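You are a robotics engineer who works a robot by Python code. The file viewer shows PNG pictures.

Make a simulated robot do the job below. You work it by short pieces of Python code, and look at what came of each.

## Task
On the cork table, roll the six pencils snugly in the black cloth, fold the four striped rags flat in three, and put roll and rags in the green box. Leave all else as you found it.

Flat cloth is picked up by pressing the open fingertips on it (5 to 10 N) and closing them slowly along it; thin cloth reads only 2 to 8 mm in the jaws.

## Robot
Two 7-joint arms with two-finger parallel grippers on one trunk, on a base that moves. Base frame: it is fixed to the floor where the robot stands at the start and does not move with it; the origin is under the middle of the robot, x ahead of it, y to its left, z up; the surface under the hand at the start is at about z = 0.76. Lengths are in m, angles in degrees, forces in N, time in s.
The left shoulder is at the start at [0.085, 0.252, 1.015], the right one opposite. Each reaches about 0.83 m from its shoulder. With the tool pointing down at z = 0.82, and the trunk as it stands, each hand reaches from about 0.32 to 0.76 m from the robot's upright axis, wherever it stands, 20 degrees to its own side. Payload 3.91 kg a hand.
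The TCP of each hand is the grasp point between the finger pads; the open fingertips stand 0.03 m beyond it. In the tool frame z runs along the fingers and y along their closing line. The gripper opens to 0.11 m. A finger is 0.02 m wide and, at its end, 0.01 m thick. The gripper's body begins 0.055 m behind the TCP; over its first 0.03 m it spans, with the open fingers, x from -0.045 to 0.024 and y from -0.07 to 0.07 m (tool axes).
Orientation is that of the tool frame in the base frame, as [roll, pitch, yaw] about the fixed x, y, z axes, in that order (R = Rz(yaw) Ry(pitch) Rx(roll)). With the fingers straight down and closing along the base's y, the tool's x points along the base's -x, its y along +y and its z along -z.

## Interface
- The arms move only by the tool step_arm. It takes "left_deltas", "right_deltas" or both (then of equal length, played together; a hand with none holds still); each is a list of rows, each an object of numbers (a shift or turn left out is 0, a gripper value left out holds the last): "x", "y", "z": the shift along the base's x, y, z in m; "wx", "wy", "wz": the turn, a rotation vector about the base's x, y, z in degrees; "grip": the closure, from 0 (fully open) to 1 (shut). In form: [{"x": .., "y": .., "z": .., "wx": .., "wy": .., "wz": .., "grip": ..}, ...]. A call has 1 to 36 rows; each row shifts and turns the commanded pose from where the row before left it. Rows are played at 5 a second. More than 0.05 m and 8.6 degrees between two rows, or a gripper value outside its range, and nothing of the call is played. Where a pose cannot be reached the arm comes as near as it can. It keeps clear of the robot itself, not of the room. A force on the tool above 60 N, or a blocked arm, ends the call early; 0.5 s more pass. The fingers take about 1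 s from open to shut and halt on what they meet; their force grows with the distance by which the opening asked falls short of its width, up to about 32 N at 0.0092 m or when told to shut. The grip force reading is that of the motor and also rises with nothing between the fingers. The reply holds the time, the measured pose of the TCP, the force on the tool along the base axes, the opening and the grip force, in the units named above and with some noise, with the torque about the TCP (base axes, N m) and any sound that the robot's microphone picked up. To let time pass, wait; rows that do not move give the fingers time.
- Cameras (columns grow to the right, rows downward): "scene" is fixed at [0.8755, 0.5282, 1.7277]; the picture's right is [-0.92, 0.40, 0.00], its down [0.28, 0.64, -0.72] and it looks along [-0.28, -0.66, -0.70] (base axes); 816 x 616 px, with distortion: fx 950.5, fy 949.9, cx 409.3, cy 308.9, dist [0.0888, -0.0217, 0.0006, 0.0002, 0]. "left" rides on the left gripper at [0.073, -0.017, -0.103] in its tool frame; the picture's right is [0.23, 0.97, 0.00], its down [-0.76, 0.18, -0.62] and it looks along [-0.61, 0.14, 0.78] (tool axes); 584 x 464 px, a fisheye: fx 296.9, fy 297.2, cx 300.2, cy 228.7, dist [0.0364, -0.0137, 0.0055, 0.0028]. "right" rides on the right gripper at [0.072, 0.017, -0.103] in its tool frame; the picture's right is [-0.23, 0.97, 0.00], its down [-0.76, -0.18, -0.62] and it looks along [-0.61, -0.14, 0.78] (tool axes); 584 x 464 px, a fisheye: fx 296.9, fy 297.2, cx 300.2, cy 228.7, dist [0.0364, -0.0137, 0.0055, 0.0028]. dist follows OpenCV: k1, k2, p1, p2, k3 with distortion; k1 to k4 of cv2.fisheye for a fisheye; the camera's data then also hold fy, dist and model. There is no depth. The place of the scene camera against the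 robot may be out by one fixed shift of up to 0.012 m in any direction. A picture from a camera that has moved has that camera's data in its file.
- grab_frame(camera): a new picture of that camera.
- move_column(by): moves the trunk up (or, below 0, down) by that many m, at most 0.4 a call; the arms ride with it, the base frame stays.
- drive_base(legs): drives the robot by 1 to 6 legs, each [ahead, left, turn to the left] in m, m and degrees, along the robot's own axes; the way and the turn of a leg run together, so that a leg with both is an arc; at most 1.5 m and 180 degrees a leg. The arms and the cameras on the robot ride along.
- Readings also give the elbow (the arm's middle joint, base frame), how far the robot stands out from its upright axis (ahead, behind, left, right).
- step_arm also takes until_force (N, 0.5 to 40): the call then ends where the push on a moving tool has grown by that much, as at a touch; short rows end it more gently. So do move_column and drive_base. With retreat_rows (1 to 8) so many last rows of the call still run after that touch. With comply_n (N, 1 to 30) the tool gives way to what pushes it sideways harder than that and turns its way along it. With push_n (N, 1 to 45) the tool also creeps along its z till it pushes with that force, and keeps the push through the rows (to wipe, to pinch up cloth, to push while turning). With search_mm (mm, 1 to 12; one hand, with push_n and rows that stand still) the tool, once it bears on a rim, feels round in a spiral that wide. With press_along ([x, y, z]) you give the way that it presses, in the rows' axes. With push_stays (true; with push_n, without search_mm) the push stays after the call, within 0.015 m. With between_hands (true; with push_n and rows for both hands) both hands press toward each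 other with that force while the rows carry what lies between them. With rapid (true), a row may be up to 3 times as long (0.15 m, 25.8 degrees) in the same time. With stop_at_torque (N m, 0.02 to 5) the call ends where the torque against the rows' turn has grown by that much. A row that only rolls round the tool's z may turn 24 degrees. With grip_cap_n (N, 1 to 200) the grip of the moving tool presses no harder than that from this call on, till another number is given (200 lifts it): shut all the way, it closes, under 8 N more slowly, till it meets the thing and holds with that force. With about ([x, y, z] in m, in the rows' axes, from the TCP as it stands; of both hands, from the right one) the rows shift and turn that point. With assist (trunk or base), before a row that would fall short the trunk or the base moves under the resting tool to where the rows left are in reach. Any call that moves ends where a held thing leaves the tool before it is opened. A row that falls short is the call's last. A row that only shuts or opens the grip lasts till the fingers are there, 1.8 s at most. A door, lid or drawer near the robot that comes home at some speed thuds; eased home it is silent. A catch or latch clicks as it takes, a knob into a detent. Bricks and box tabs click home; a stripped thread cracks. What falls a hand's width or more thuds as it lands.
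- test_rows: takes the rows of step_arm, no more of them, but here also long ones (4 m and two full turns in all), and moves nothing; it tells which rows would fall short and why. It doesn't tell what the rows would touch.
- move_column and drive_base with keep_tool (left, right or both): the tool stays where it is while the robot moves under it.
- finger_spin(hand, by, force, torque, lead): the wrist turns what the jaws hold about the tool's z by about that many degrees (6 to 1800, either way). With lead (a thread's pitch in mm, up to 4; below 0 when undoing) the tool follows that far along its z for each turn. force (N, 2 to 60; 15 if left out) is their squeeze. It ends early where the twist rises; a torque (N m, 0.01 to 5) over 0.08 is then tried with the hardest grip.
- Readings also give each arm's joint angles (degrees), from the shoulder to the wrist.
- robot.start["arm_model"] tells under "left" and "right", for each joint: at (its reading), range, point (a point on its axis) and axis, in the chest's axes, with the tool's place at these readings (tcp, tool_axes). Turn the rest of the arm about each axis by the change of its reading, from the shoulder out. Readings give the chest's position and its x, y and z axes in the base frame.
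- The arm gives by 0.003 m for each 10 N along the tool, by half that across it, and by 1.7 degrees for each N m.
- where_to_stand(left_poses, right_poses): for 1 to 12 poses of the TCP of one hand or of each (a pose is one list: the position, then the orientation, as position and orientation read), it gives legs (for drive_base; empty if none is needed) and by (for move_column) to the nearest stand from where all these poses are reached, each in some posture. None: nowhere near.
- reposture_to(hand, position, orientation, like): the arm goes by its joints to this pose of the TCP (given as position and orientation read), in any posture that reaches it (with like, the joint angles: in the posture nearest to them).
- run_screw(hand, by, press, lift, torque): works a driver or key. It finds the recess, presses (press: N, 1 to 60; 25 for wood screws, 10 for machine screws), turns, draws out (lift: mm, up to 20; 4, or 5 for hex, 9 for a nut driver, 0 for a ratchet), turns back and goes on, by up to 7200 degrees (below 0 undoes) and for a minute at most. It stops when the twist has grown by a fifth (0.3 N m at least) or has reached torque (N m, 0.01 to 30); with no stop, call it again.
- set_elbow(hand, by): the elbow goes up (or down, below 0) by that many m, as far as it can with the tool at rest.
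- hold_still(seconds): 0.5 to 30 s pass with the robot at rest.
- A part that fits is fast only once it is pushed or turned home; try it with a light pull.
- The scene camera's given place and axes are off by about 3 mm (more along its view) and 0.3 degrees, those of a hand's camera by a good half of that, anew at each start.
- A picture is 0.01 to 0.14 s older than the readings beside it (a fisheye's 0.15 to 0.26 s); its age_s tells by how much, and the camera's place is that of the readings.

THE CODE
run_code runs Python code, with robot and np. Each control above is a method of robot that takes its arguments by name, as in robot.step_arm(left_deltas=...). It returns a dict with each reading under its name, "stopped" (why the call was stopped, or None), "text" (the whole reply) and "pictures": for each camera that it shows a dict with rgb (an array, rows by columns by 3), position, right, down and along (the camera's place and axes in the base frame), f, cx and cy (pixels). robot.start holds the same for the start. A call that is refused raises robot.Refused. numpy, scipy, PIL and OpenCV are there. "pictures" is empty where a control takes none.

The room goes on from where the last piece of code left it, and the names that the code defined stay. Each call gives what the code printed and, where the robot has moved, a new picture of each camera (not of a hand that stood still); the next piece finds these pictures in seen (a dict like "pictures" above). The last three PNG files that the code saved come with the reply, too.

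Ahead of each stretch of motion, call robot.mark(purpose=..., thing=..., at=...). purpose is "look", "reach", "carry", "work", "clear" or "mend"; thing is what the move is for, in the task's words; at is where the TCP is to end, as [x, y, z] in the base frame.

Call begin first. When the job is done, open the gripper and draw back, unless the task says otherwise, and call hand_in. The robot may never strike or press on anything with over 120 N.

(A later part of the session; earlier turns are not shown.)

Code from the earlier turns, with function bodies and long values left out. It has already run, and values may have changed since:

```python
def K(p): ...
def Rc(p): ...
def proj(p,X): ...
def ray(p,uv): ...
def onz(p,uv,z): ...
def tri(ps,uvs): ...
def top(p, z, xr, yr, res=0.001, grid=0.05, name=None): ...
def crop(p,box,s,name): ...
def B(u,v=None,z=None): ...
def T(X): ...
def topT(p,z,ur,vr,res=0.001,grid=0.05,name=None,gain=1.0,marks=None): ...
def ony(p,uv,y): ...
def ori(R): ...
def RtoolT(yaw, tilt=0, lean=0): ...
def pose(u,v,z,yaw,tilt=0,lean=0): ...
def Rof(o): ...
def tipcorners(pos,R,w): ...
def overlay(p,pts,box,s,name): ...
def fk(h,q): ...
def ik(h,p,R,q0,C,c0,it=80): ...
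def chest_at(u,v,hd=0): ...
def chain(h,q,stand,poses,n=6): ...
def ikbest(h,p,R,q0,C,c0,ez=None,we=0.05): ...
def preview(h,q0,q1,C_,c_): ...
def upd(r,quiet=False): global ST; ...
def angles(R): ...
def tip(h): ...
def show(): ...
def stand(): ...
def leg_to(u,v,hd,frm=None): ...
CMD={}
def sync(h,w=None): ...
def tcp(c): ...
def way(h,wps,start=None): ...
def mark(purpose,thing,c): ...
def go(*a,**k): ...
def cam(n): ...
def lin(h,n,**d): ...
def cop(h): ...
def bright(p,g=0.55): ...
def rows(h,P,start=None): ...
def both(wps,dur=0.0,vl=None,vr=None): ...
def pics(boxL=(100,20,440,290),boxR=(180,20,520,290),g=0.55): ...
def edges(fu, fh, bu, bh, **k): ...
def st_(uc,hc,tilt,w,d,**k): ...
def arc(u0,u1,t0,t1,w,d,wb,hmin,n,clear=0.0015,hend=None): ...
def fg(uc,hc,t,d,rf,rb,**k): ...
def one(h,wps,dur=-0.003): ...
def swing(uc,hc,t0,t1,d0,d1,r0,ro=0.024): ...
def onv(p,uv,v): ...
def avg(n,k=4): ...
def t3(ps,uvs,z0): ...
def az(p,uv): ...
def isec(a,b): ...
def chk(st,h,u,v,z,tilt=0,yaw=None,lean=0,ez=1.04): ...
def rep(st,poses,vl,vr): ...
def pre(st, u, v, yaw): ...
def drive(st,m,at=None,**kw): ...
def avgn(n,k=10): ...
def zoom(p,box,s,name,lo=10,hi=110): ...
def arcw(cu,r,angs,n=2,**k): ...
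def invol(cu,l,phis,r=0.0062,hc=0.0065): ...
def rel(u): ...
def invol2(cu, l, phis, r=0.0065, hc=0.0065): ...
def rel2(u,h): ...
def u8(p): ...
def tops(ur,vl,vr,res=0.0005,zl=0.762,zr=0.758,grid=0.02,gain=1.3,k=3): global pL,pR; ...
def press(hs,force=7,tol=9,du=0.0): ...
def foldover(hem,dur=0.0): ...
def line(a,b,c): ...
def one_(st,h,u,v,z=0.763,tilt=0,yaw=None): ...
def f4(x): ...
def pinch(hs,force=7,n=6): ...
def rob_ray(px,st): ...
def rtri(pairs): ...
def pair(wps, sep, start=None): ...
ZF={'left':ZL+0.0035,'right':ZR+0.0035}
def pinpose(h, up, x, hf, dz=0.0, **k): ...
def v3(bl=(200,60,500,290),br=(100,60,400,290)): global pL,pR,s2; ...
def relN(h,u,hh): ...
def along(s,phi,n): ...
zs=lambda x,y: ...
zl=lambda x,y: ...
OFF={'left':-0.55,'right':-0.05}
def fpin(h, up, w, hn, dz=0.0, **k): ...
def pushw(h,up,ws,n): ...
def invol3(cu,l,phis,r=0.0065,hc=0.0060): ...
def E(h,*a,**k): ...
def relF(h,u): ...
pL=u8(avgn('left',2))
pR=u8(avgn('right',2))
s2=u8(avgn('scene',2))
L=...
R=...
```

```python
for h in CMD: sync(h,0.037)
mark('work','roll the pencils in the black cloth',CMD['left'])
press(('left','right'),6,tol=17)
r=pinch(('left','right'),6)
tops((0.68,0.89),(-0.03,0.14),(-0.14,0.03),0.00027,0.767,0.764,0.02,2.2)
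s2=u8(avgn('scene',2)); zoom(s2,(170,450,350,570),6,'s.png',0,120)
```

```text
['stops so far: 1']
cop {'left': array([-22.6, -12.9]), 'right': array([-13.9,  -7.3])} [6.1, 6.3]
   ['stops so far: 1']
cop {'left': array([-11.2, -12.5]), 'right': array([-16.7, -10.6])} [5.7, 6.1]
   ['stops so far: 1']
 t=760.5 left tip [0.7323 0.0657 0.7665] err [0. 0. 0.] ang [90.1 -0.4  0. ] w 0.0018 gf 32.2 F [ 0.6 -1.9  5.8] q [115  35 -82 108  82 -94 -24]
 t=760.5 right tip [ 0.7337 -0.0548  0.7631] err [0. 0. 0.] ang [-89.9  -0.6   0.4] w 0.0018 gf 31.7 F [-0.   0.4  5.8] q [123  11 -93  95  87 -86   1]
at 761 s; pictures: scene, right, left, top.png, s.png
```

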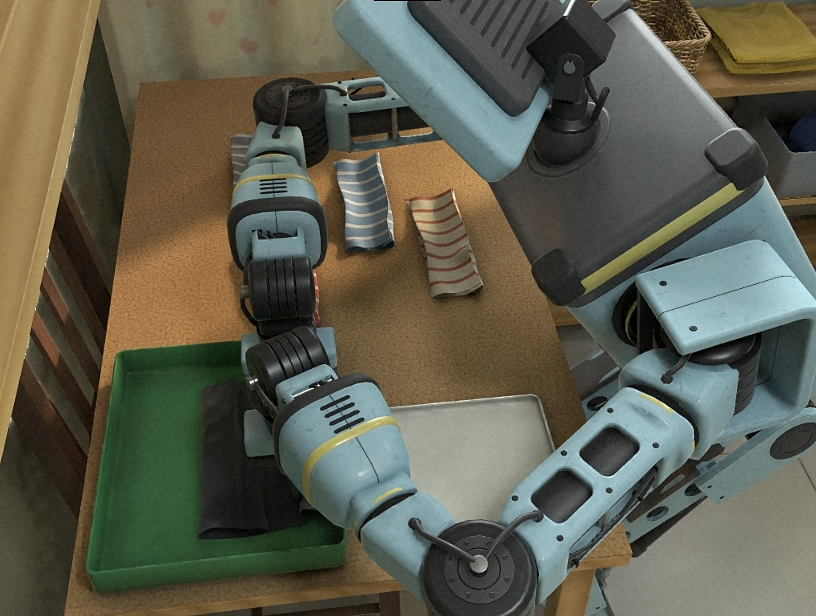

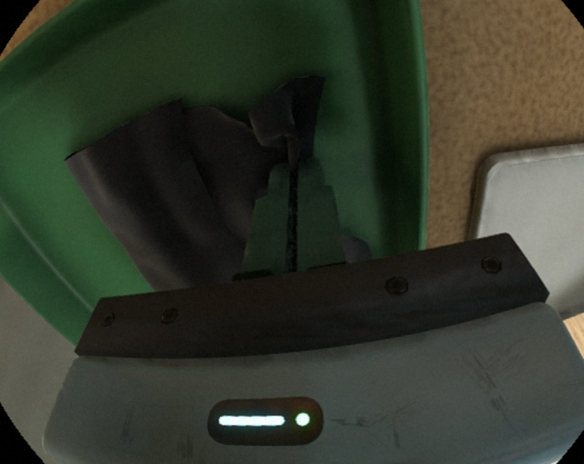

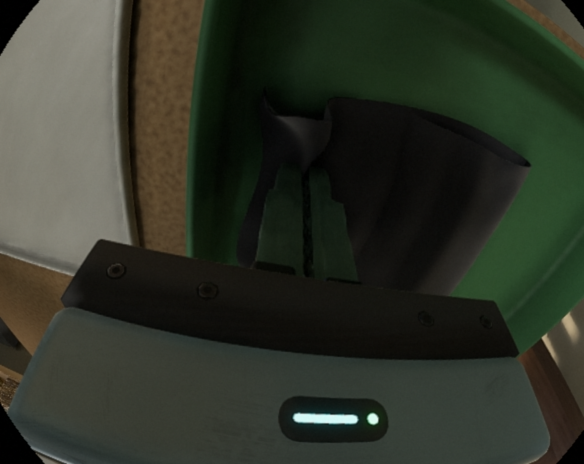

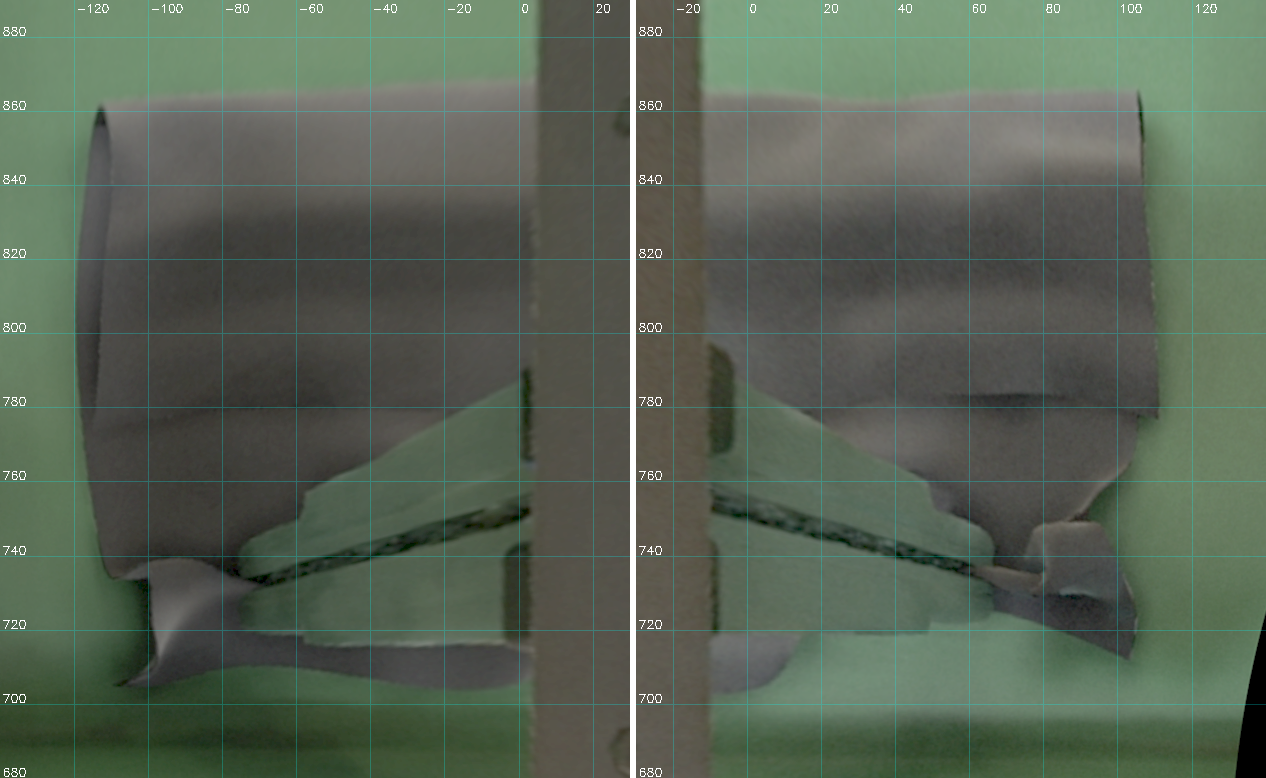

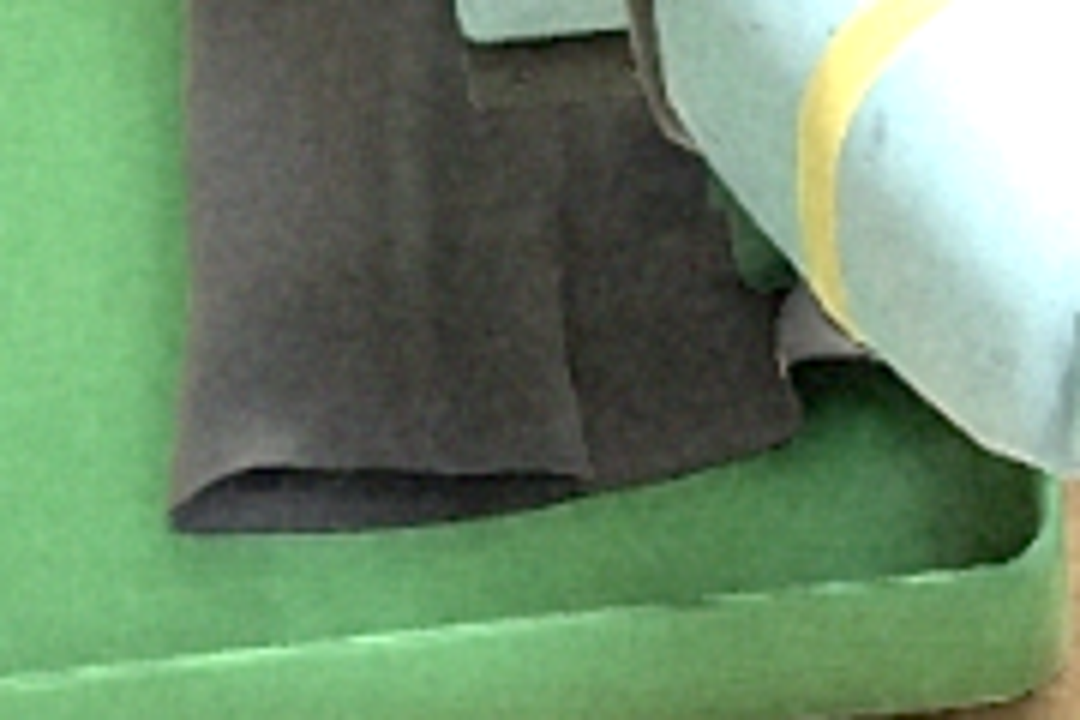

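```python
def invol4(cu,l,phis,extra,r=0.0075,hc=0.006):
    out=[]
    for p,x in zip(phis,extra):
        a=np.radians(p)
        if p<=125: c=np.array([cu,hc]); rem=l-r*a
        elif p<=180: c=np.array([cu+0.007,hc+0.010]); rem=l-r*a-0.012
        else: c=np.array([cu+0.020,hc+0.010]); rem=l-r*a-0.025
        out.append(c+r*np.array([-np.sin(a),-np.cos(a)])+(rem+x)*np.array([-np.cos(a),np.sin(a)]))
    return out
for h in CMD: CMD[h][2]-=0.003; CMD[h][6]=0.0
ph=(10,35,60,90,120,150,172,186); ex=(0,0,0.001,0.004,0.009,0.013,0.014,0.014); tl=(0,1,3,6,10,13,14,14); ns=(2,3,3,3,3,3,3,2)
L=[dict(u=q[0],z=ZF['left']+q[1],tilt=t,n=n) for q,t,n in zip(invol4(0.807,0.075,ph,ex),tl,ns)]+[dict(n=1)]
R=[dict(u=q[0],z=ZF['right']+q[1],tilt=t,n=n) for q,t,n in zip(invol4(0.807,0.0735,ph,ex),tl,ns)]+[dict(n=1)]
print([np.round([w['u'],w['z']-ZF['left']],4) for w in L[:-1]])
go(L=L,R=R,test=True)
r=go(L=L[:5]+[dict(n=1)],R=R[:5]+[dict(n=1)],m=('work','roll the pencils in the black cloth'))
Lr,Rr=L[5:],R[5:]
pL=u8(avgn('left',2)); zoom(pL,(180,60,460,290),3,'l.png',0,120)
pR=u8(avgn('right',2)); zoom(pR,(150,60,430,290),3,'r.png',0,130)
s2=u8(avgn('scene',3)); zoom(s2,(160,450,290,560),8,'s.png',0,120)
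```

```text
[array([0.7331, 0.0114]), array([0.745 , 0.0402]), array([0.7664, 0.0613]), array([0.7995, 0.0732]), array([0.8347, 0.0689]), array([0.8591, 0.0507]), array([0.8669, 0.031 ]), array([0.8672, 0.0193])]
every row is in reach
   ['stops so far: 1']
 t=763.8 left tip [0.8339 0.0659 0.8357] err [-0.8  0.2 -0.2] ang [89.8 10.1  0.4] w 0.0018 gf 31.7 F [-0.1 -0.9 -0.3] q [ 126   18  -84   68   95 -104  -47]
 t=763.8 right tip [ 0.834  -0.0549  0.8314] err [ 0.1 -0.1 -0.5] ang [-89.8  10.1   0.2] w 0.0018 gf 32.2 F [-0.2  0.6 -0.2] q [127   2 -86  57  98 -99 -27]
at 764 s; pictures: scene, right, left, l.png, r.png, s.png
```

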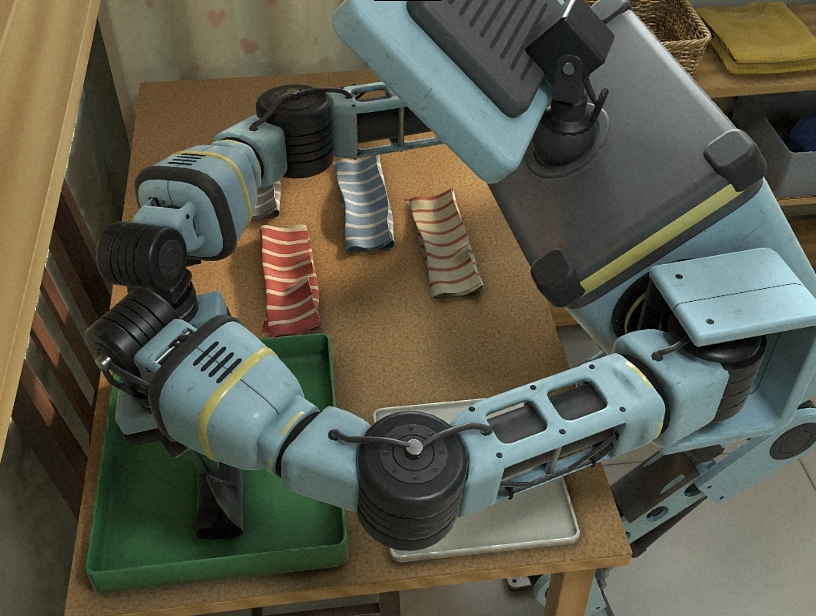

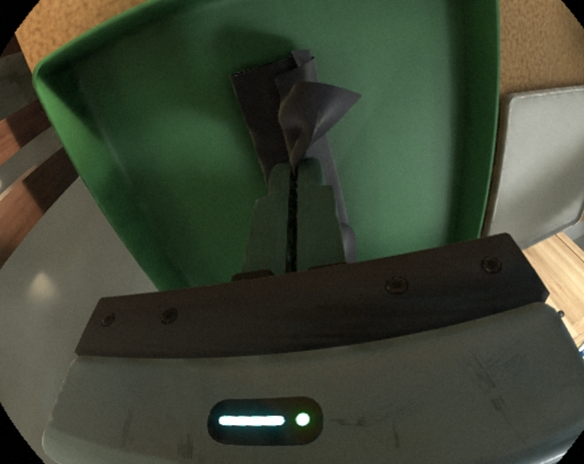

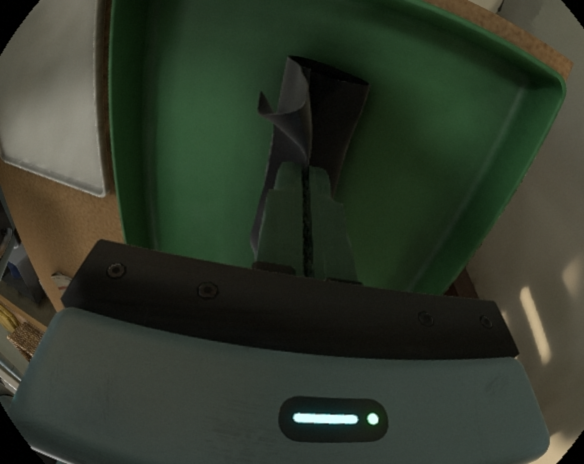

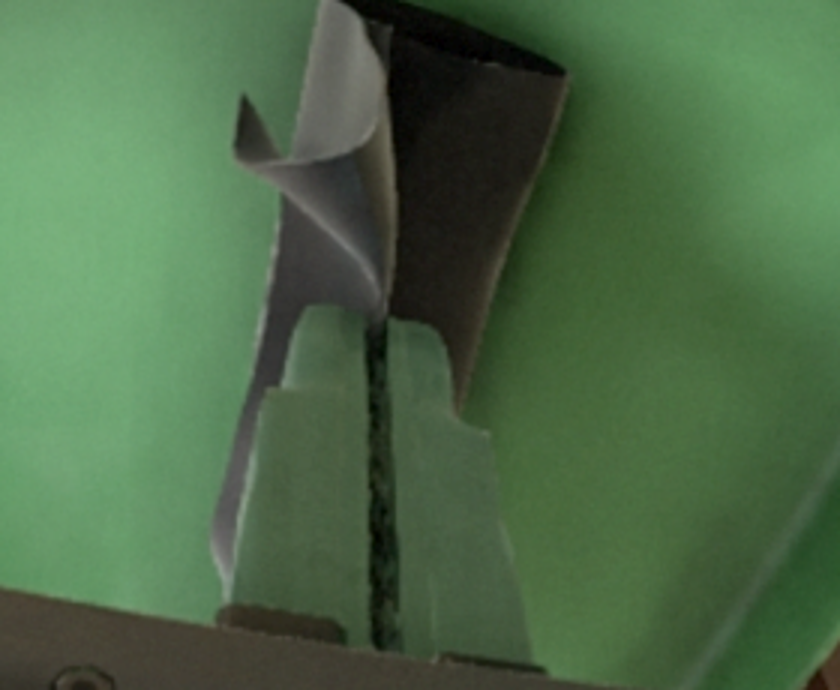

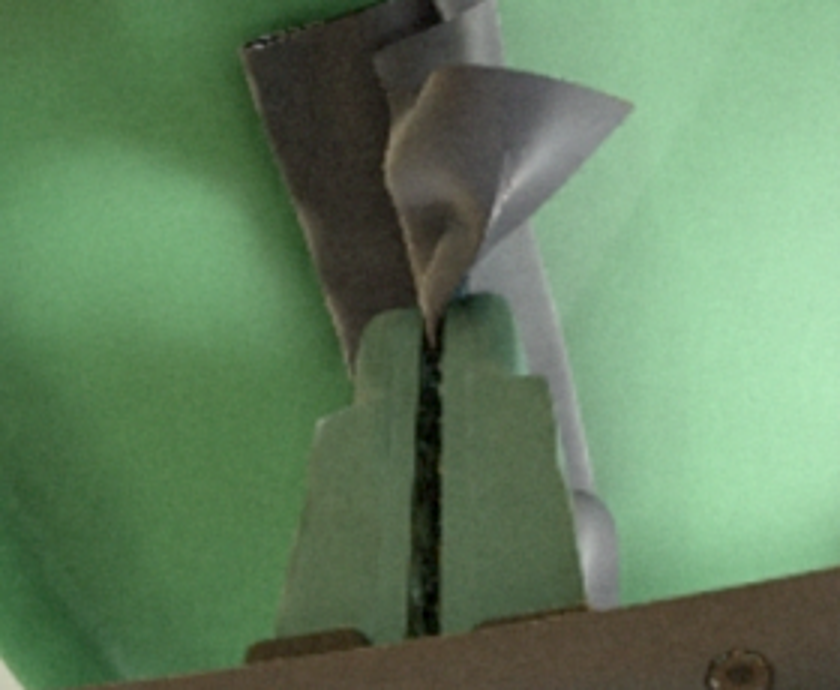

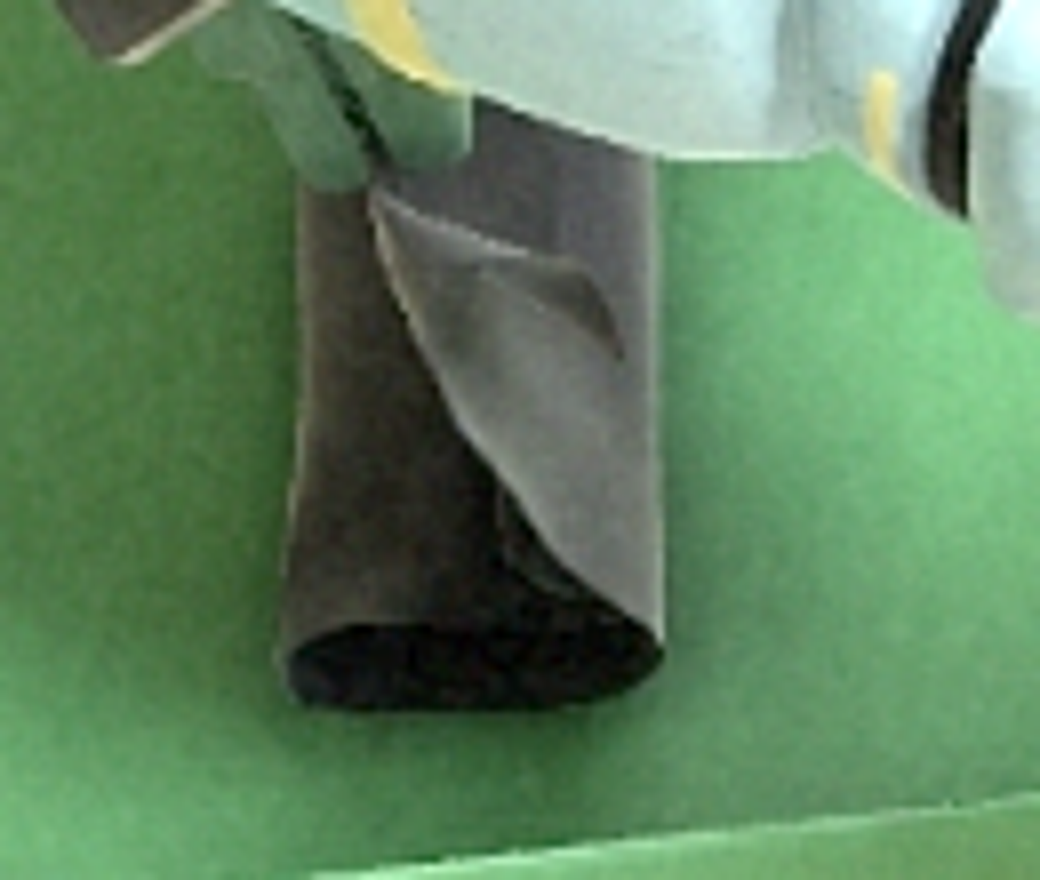

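```python
r=go(L=Lr,R=Rr,m=('work','roll the pencils in the black cloth'))
tops((0.77,0.93),(-0.03,0.14),(-0.14,0.03),0.00027,0.775,0.772,0.02,2.2)
s2=u8(avgn('scene',3)); zoom(s2,(150,450,280,560),8,'s.png',0,120)
```

```text
['stops so far: 1']
 t=765.9 left tip [0.867  0.0656 0.7867] err [-0.2 -0.1  0.4] ang [89.8 14.3  0.3] w 0.0018 gf 32.2 F [ 0.2 -1.1 -0.2] q [ 122    9  -85   46   92 -103  -59]
 t=765.9 right tip [ 0.8659 -0.0551  0.7825] err [ 0.2 -0.3 -1.2] ang [-89.9  14.4   0.4] w 0.0018 gf 32.3 F [0.3 0.9 0.4] q [122  -7 -86  33  96 -99 -42]
at 766 s; pictures: scene, right, left, top.png, s.png
```

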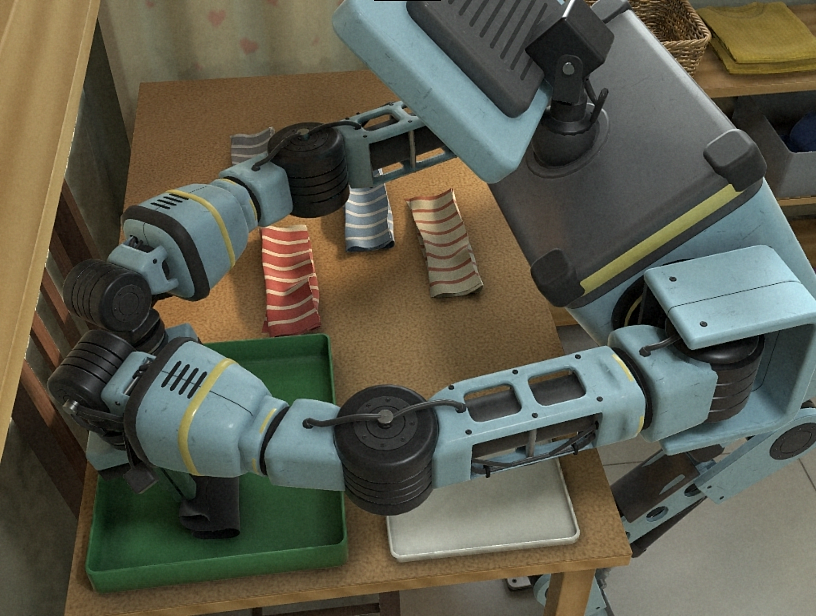

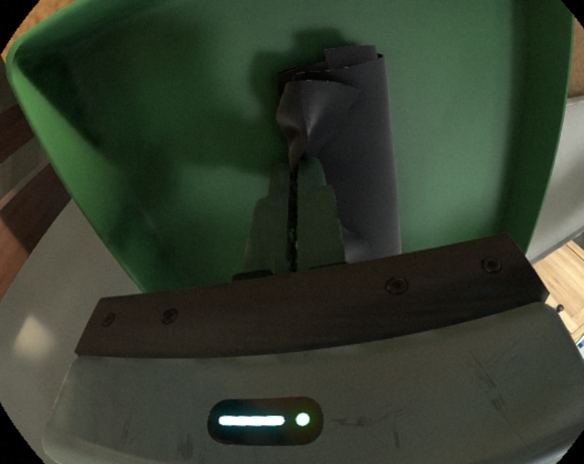

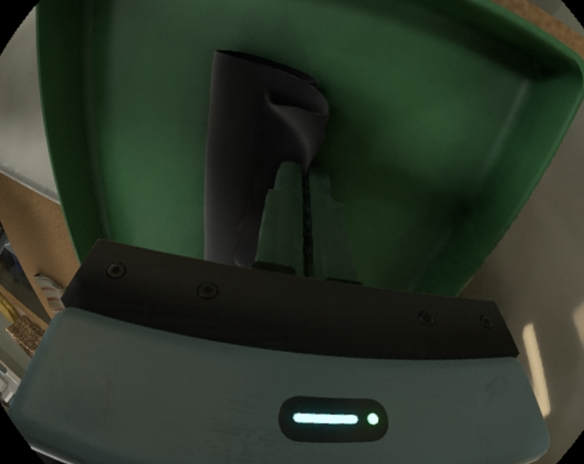

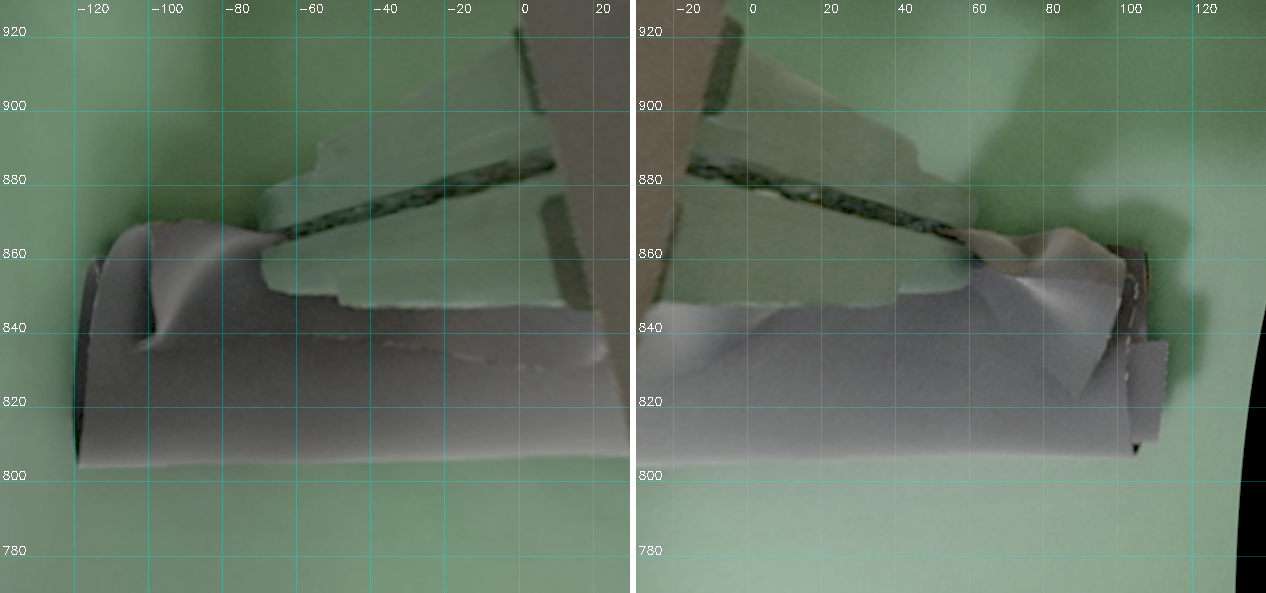

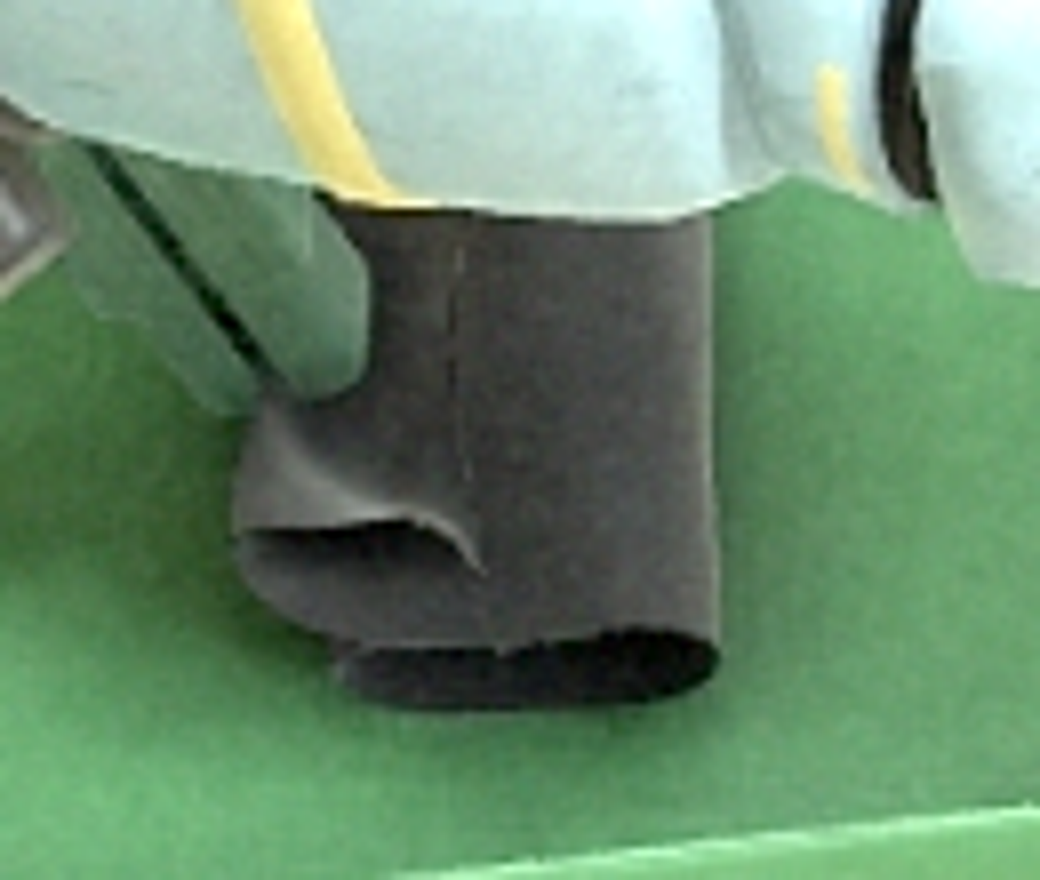

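```python
for h in CMD: sync(h,0.0018)
def relB(h,u): return [E(h,u-0.005,0.0265,u+0.005,0.024,n=2),E(h,u-0.010,0.031,u+0.022,0.026,n=3),E(h,u-0.022,0.040,u+0.044,0.036,n=4),dict(n=2)]
L=relB('left',0.867); R=relB('right',0.866)
go(L=L,R=R,test=True)
r=go(L=L,R=R,m=('work','roll the pencils in the black cloth'))
tops((0.77,0.94),(-0.03,0.14),(-0.14,0.03),0.00027,0.772,0.769,0.02,2.2)
s2=u8(avgn('scene',3)); zoom(s2,(130,450,280,560),7,'s.png',0,120)
```

```text
every row is in reach
   ['stops so far: 1']
 t=768.2 left tip [0.8777 0.0656 0.8048] err [-0.3  0.  -0.2] ang [89.7  2.9  0. ] w 0.0663 gf 0.1 F [ 0.3 -0.8 -0.1] q [124  16 -86  62  89 -95 -51]
 t=768.2 right tip [ 0.8776 -0.0554  0.8029] err [ 0.6 -0.3  0.6] ang [-89.7   3.1   0.1] w 0.0658 gf 0.2 F [0.2 0.6 0.1] q [126   0 -90  51  94 -92 -33]
at 768 s; pictures: scene, right, left, top.png, s.png
```

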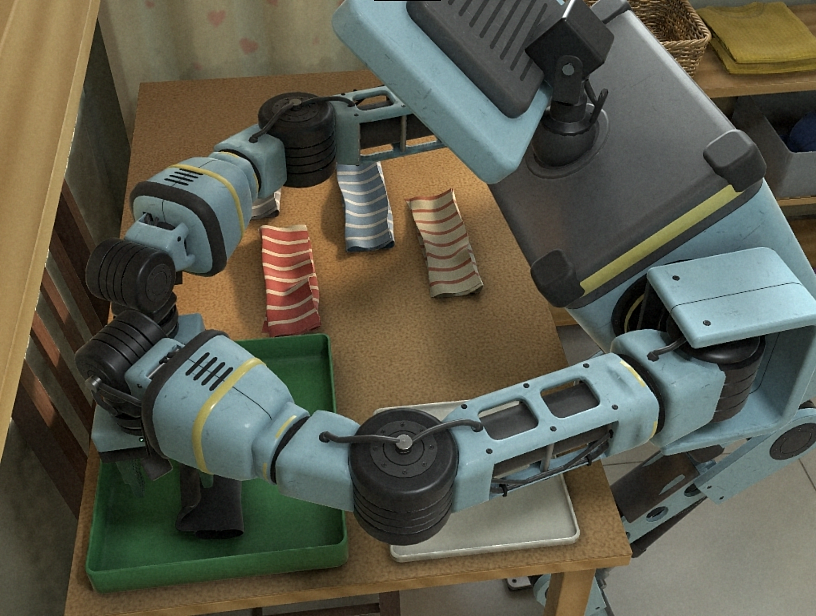

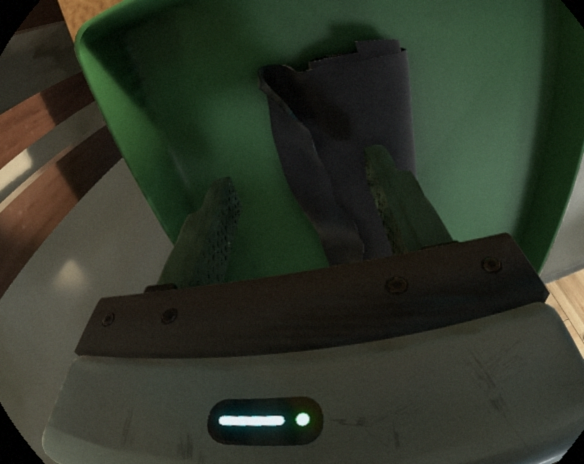

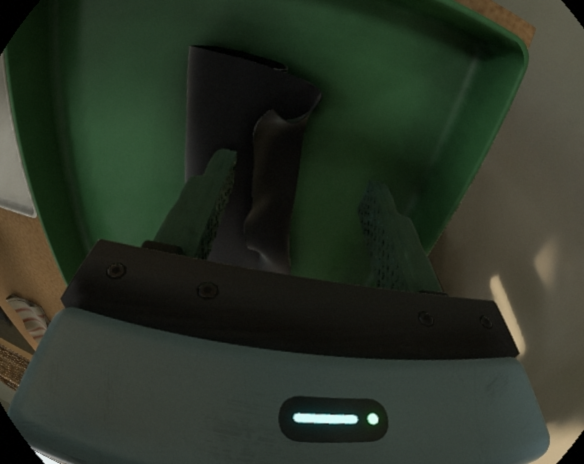

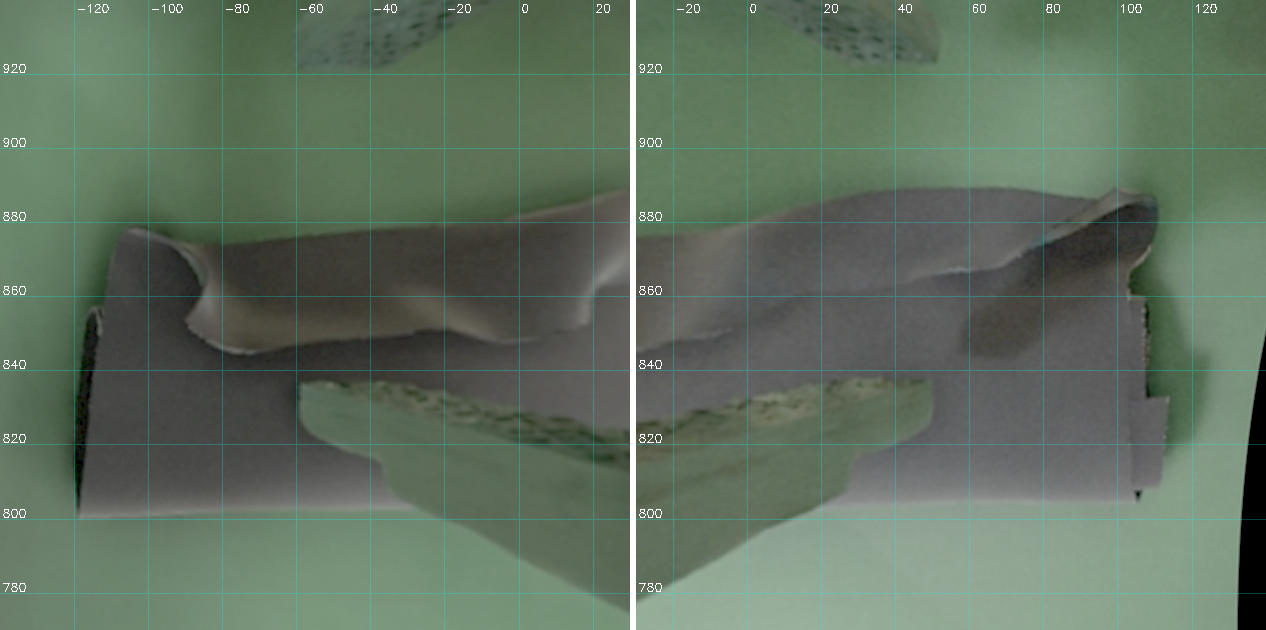

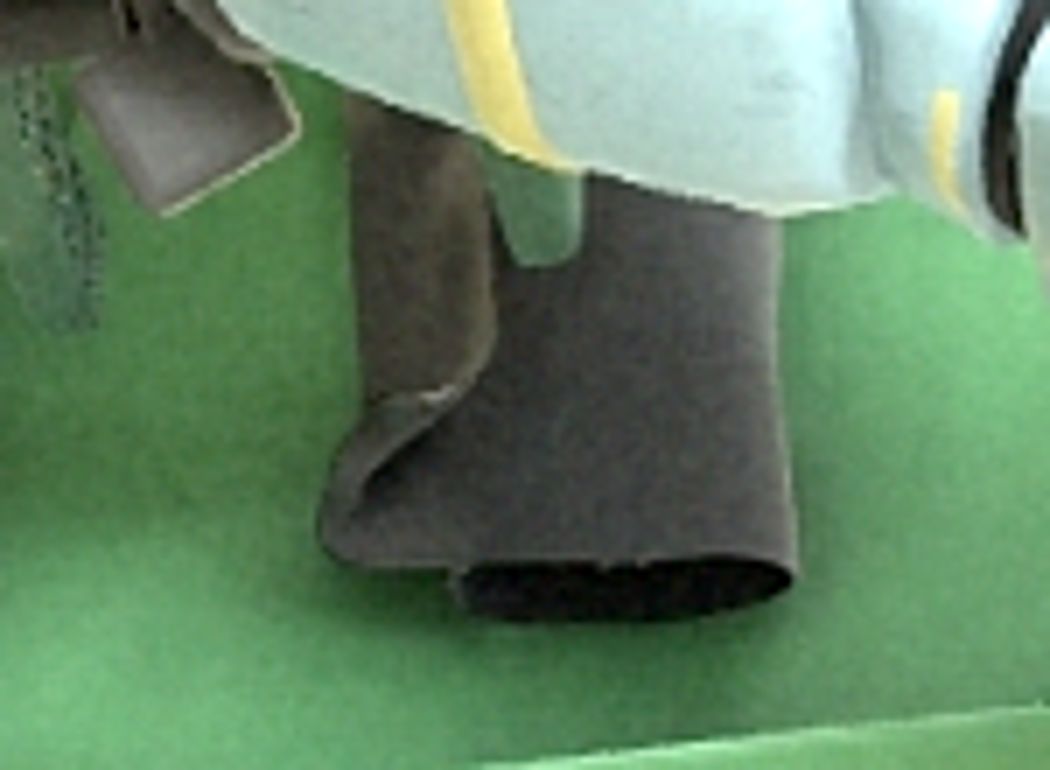

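```python
zoom(pL,(220,60,340,280),5,'l.png',0,90); zoom(pR,(240,40,420,280),4,'r.png',0,110)
s2=u8(avgn('scene',6)); zoom(s2,(165,470,250,545),12,'s.png',0,100)
```

```text
at 768 s; pictures: l.png, r.png, s.png
```

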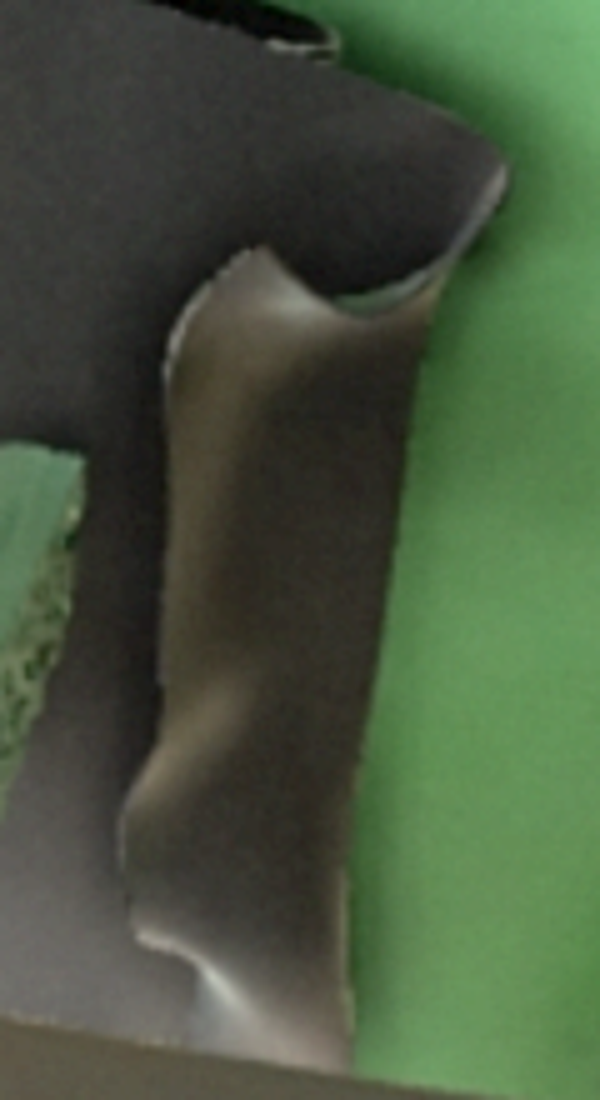

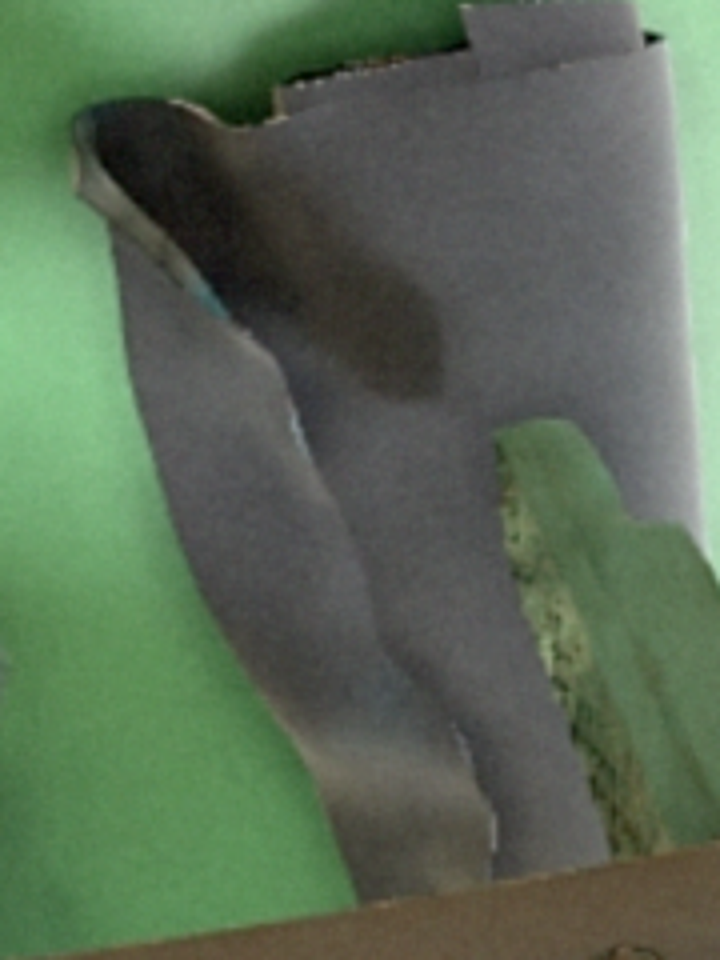

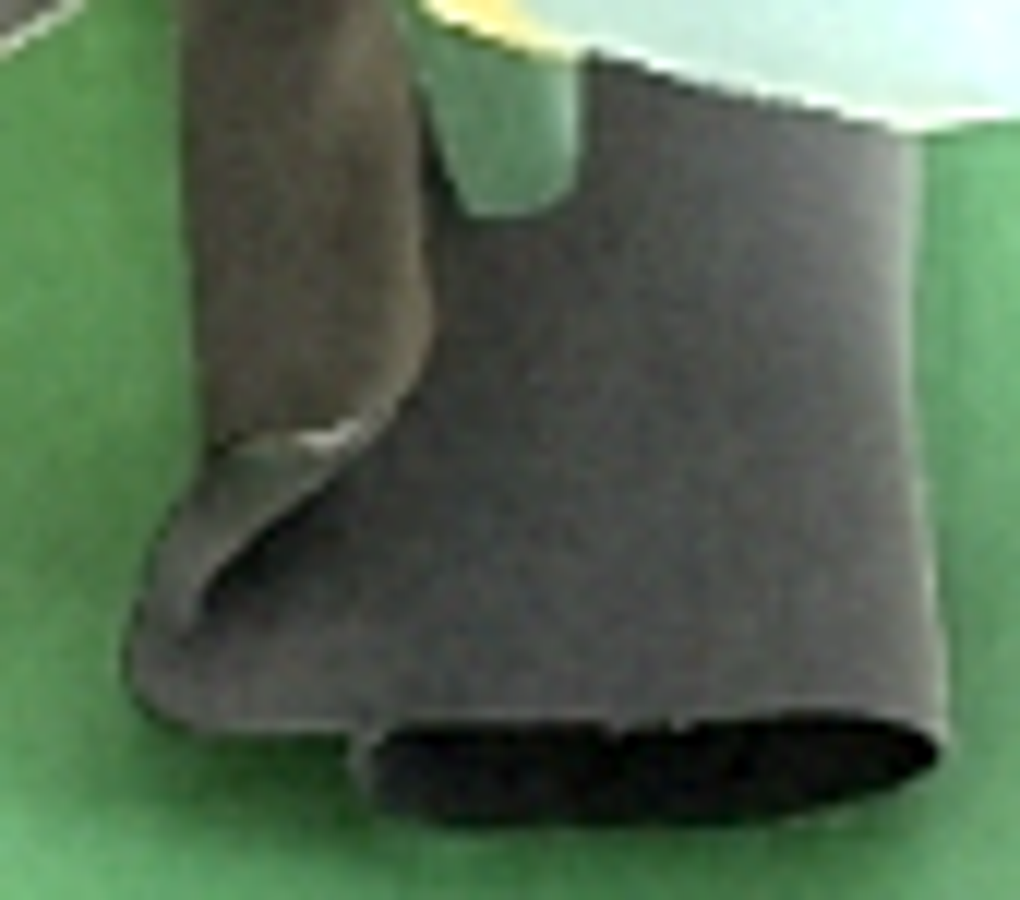

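```python
zs=lambda x,y:(165+x/12-0.5,470+y/12-0.5); zl=lambda x,y:(220+x/5-0.5,60+y/5-0.5); zr=lambda x,y:(240+x/4-0.5,40+y/4-0.5)
for nm,a,b in (('hem corner',zs(362,425),zl(262,246)),('hem bulge',zs(432,310),zl(168,365)),('fold end',zs(125,670),zl(507,172)),('inner far',zs(352,760),zl(338,48)),('side arch',zs(215,452),zl(435,300))):
    X,e=tri([s2,pL],[a,b]); print(nm,T(X).round(4),np.round(e,4))
# hem point seen by both hand cameras
for nm,a,b in (('hem notch',zl(135,935),zr(455,725)),('hem 2',zl(122,830),zr(492,830))):
    X,e=tri([pL,pR],[a,b]); print(nm,T(X).round(4),np.round(e,4))
```

```text
hem corner [0.8565 0.103  0.8183] [0.0008 0.0008]
hem bulge [0.8505 0.0904 0.8173] [0.0007 0.0007]
fold end [0.8788 0.1102 0.7955] [0.0022 0.0022]
inner far [0.8595 0.1171 0.787 ] [0.0017 0.0017]
side arch [0.8713 0.1001 0.8128] [0.0011 0.0011]
hem notch [ 0.8528 -0.0066  0.7837] [0.0005 0.0005]
hem 2 [0.8493 0.0147 0.7873] [0.0005 0.0005]
at 768 s; pictures: none, as the robot has not moved
```

```python
def wipe(h,v): return [E(h,0.838,0.0315,0.905,0.036,v=v,n=3),E(h,0.850,0.0265,0.913,0.033,n=2),E(h,0.864,0.020,0.921,0.027,n=2),E(h,0.880,0.011,0.928,0.018,n=2),E(h,0.899,0.0045,0.934,0.010,n=3),dict(n=1)]
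L=wipe('left',0.078); R=wipe('right',-0.070)
go(L=L,R=R,test=True)
r=go(L=L,R=R,m=('mend','black cloth (turn the hem out)'))
tops((0.78,0.96),(-0.03,0.14),(-0.14,0.03),0.00027,0.769,0.766,0.02,2.2)
s2=u8(avgn('scene',3)); zoom(s2,(110,450,260,560),7,'s.png',0,120)
```

```text
every row is in reach
   ['stops so far: 1']
 t=771.3 left tip [0.9164 0.0777 0.774 ] err [-0.1 -0.3 -0.2] ang [89.8 -9.6  0.1] w 0.0351 gf 0.0 F [-0.  -0.9 -0.2] q [121  19 -86  66  79 -83 -50]
 t=771.3 right tip [ 0.917  -0.0702  0.7717] err [ 0.5 -0.2  0.1] ang [-89.7  -8.9   0.2] w 0.0346 gf 0.0 F [0.2 0.5 0.2] q [124   4 -93  57  83 -82 -30]
at 771 s; pictures: scene, right, left, top.png, s.png
```

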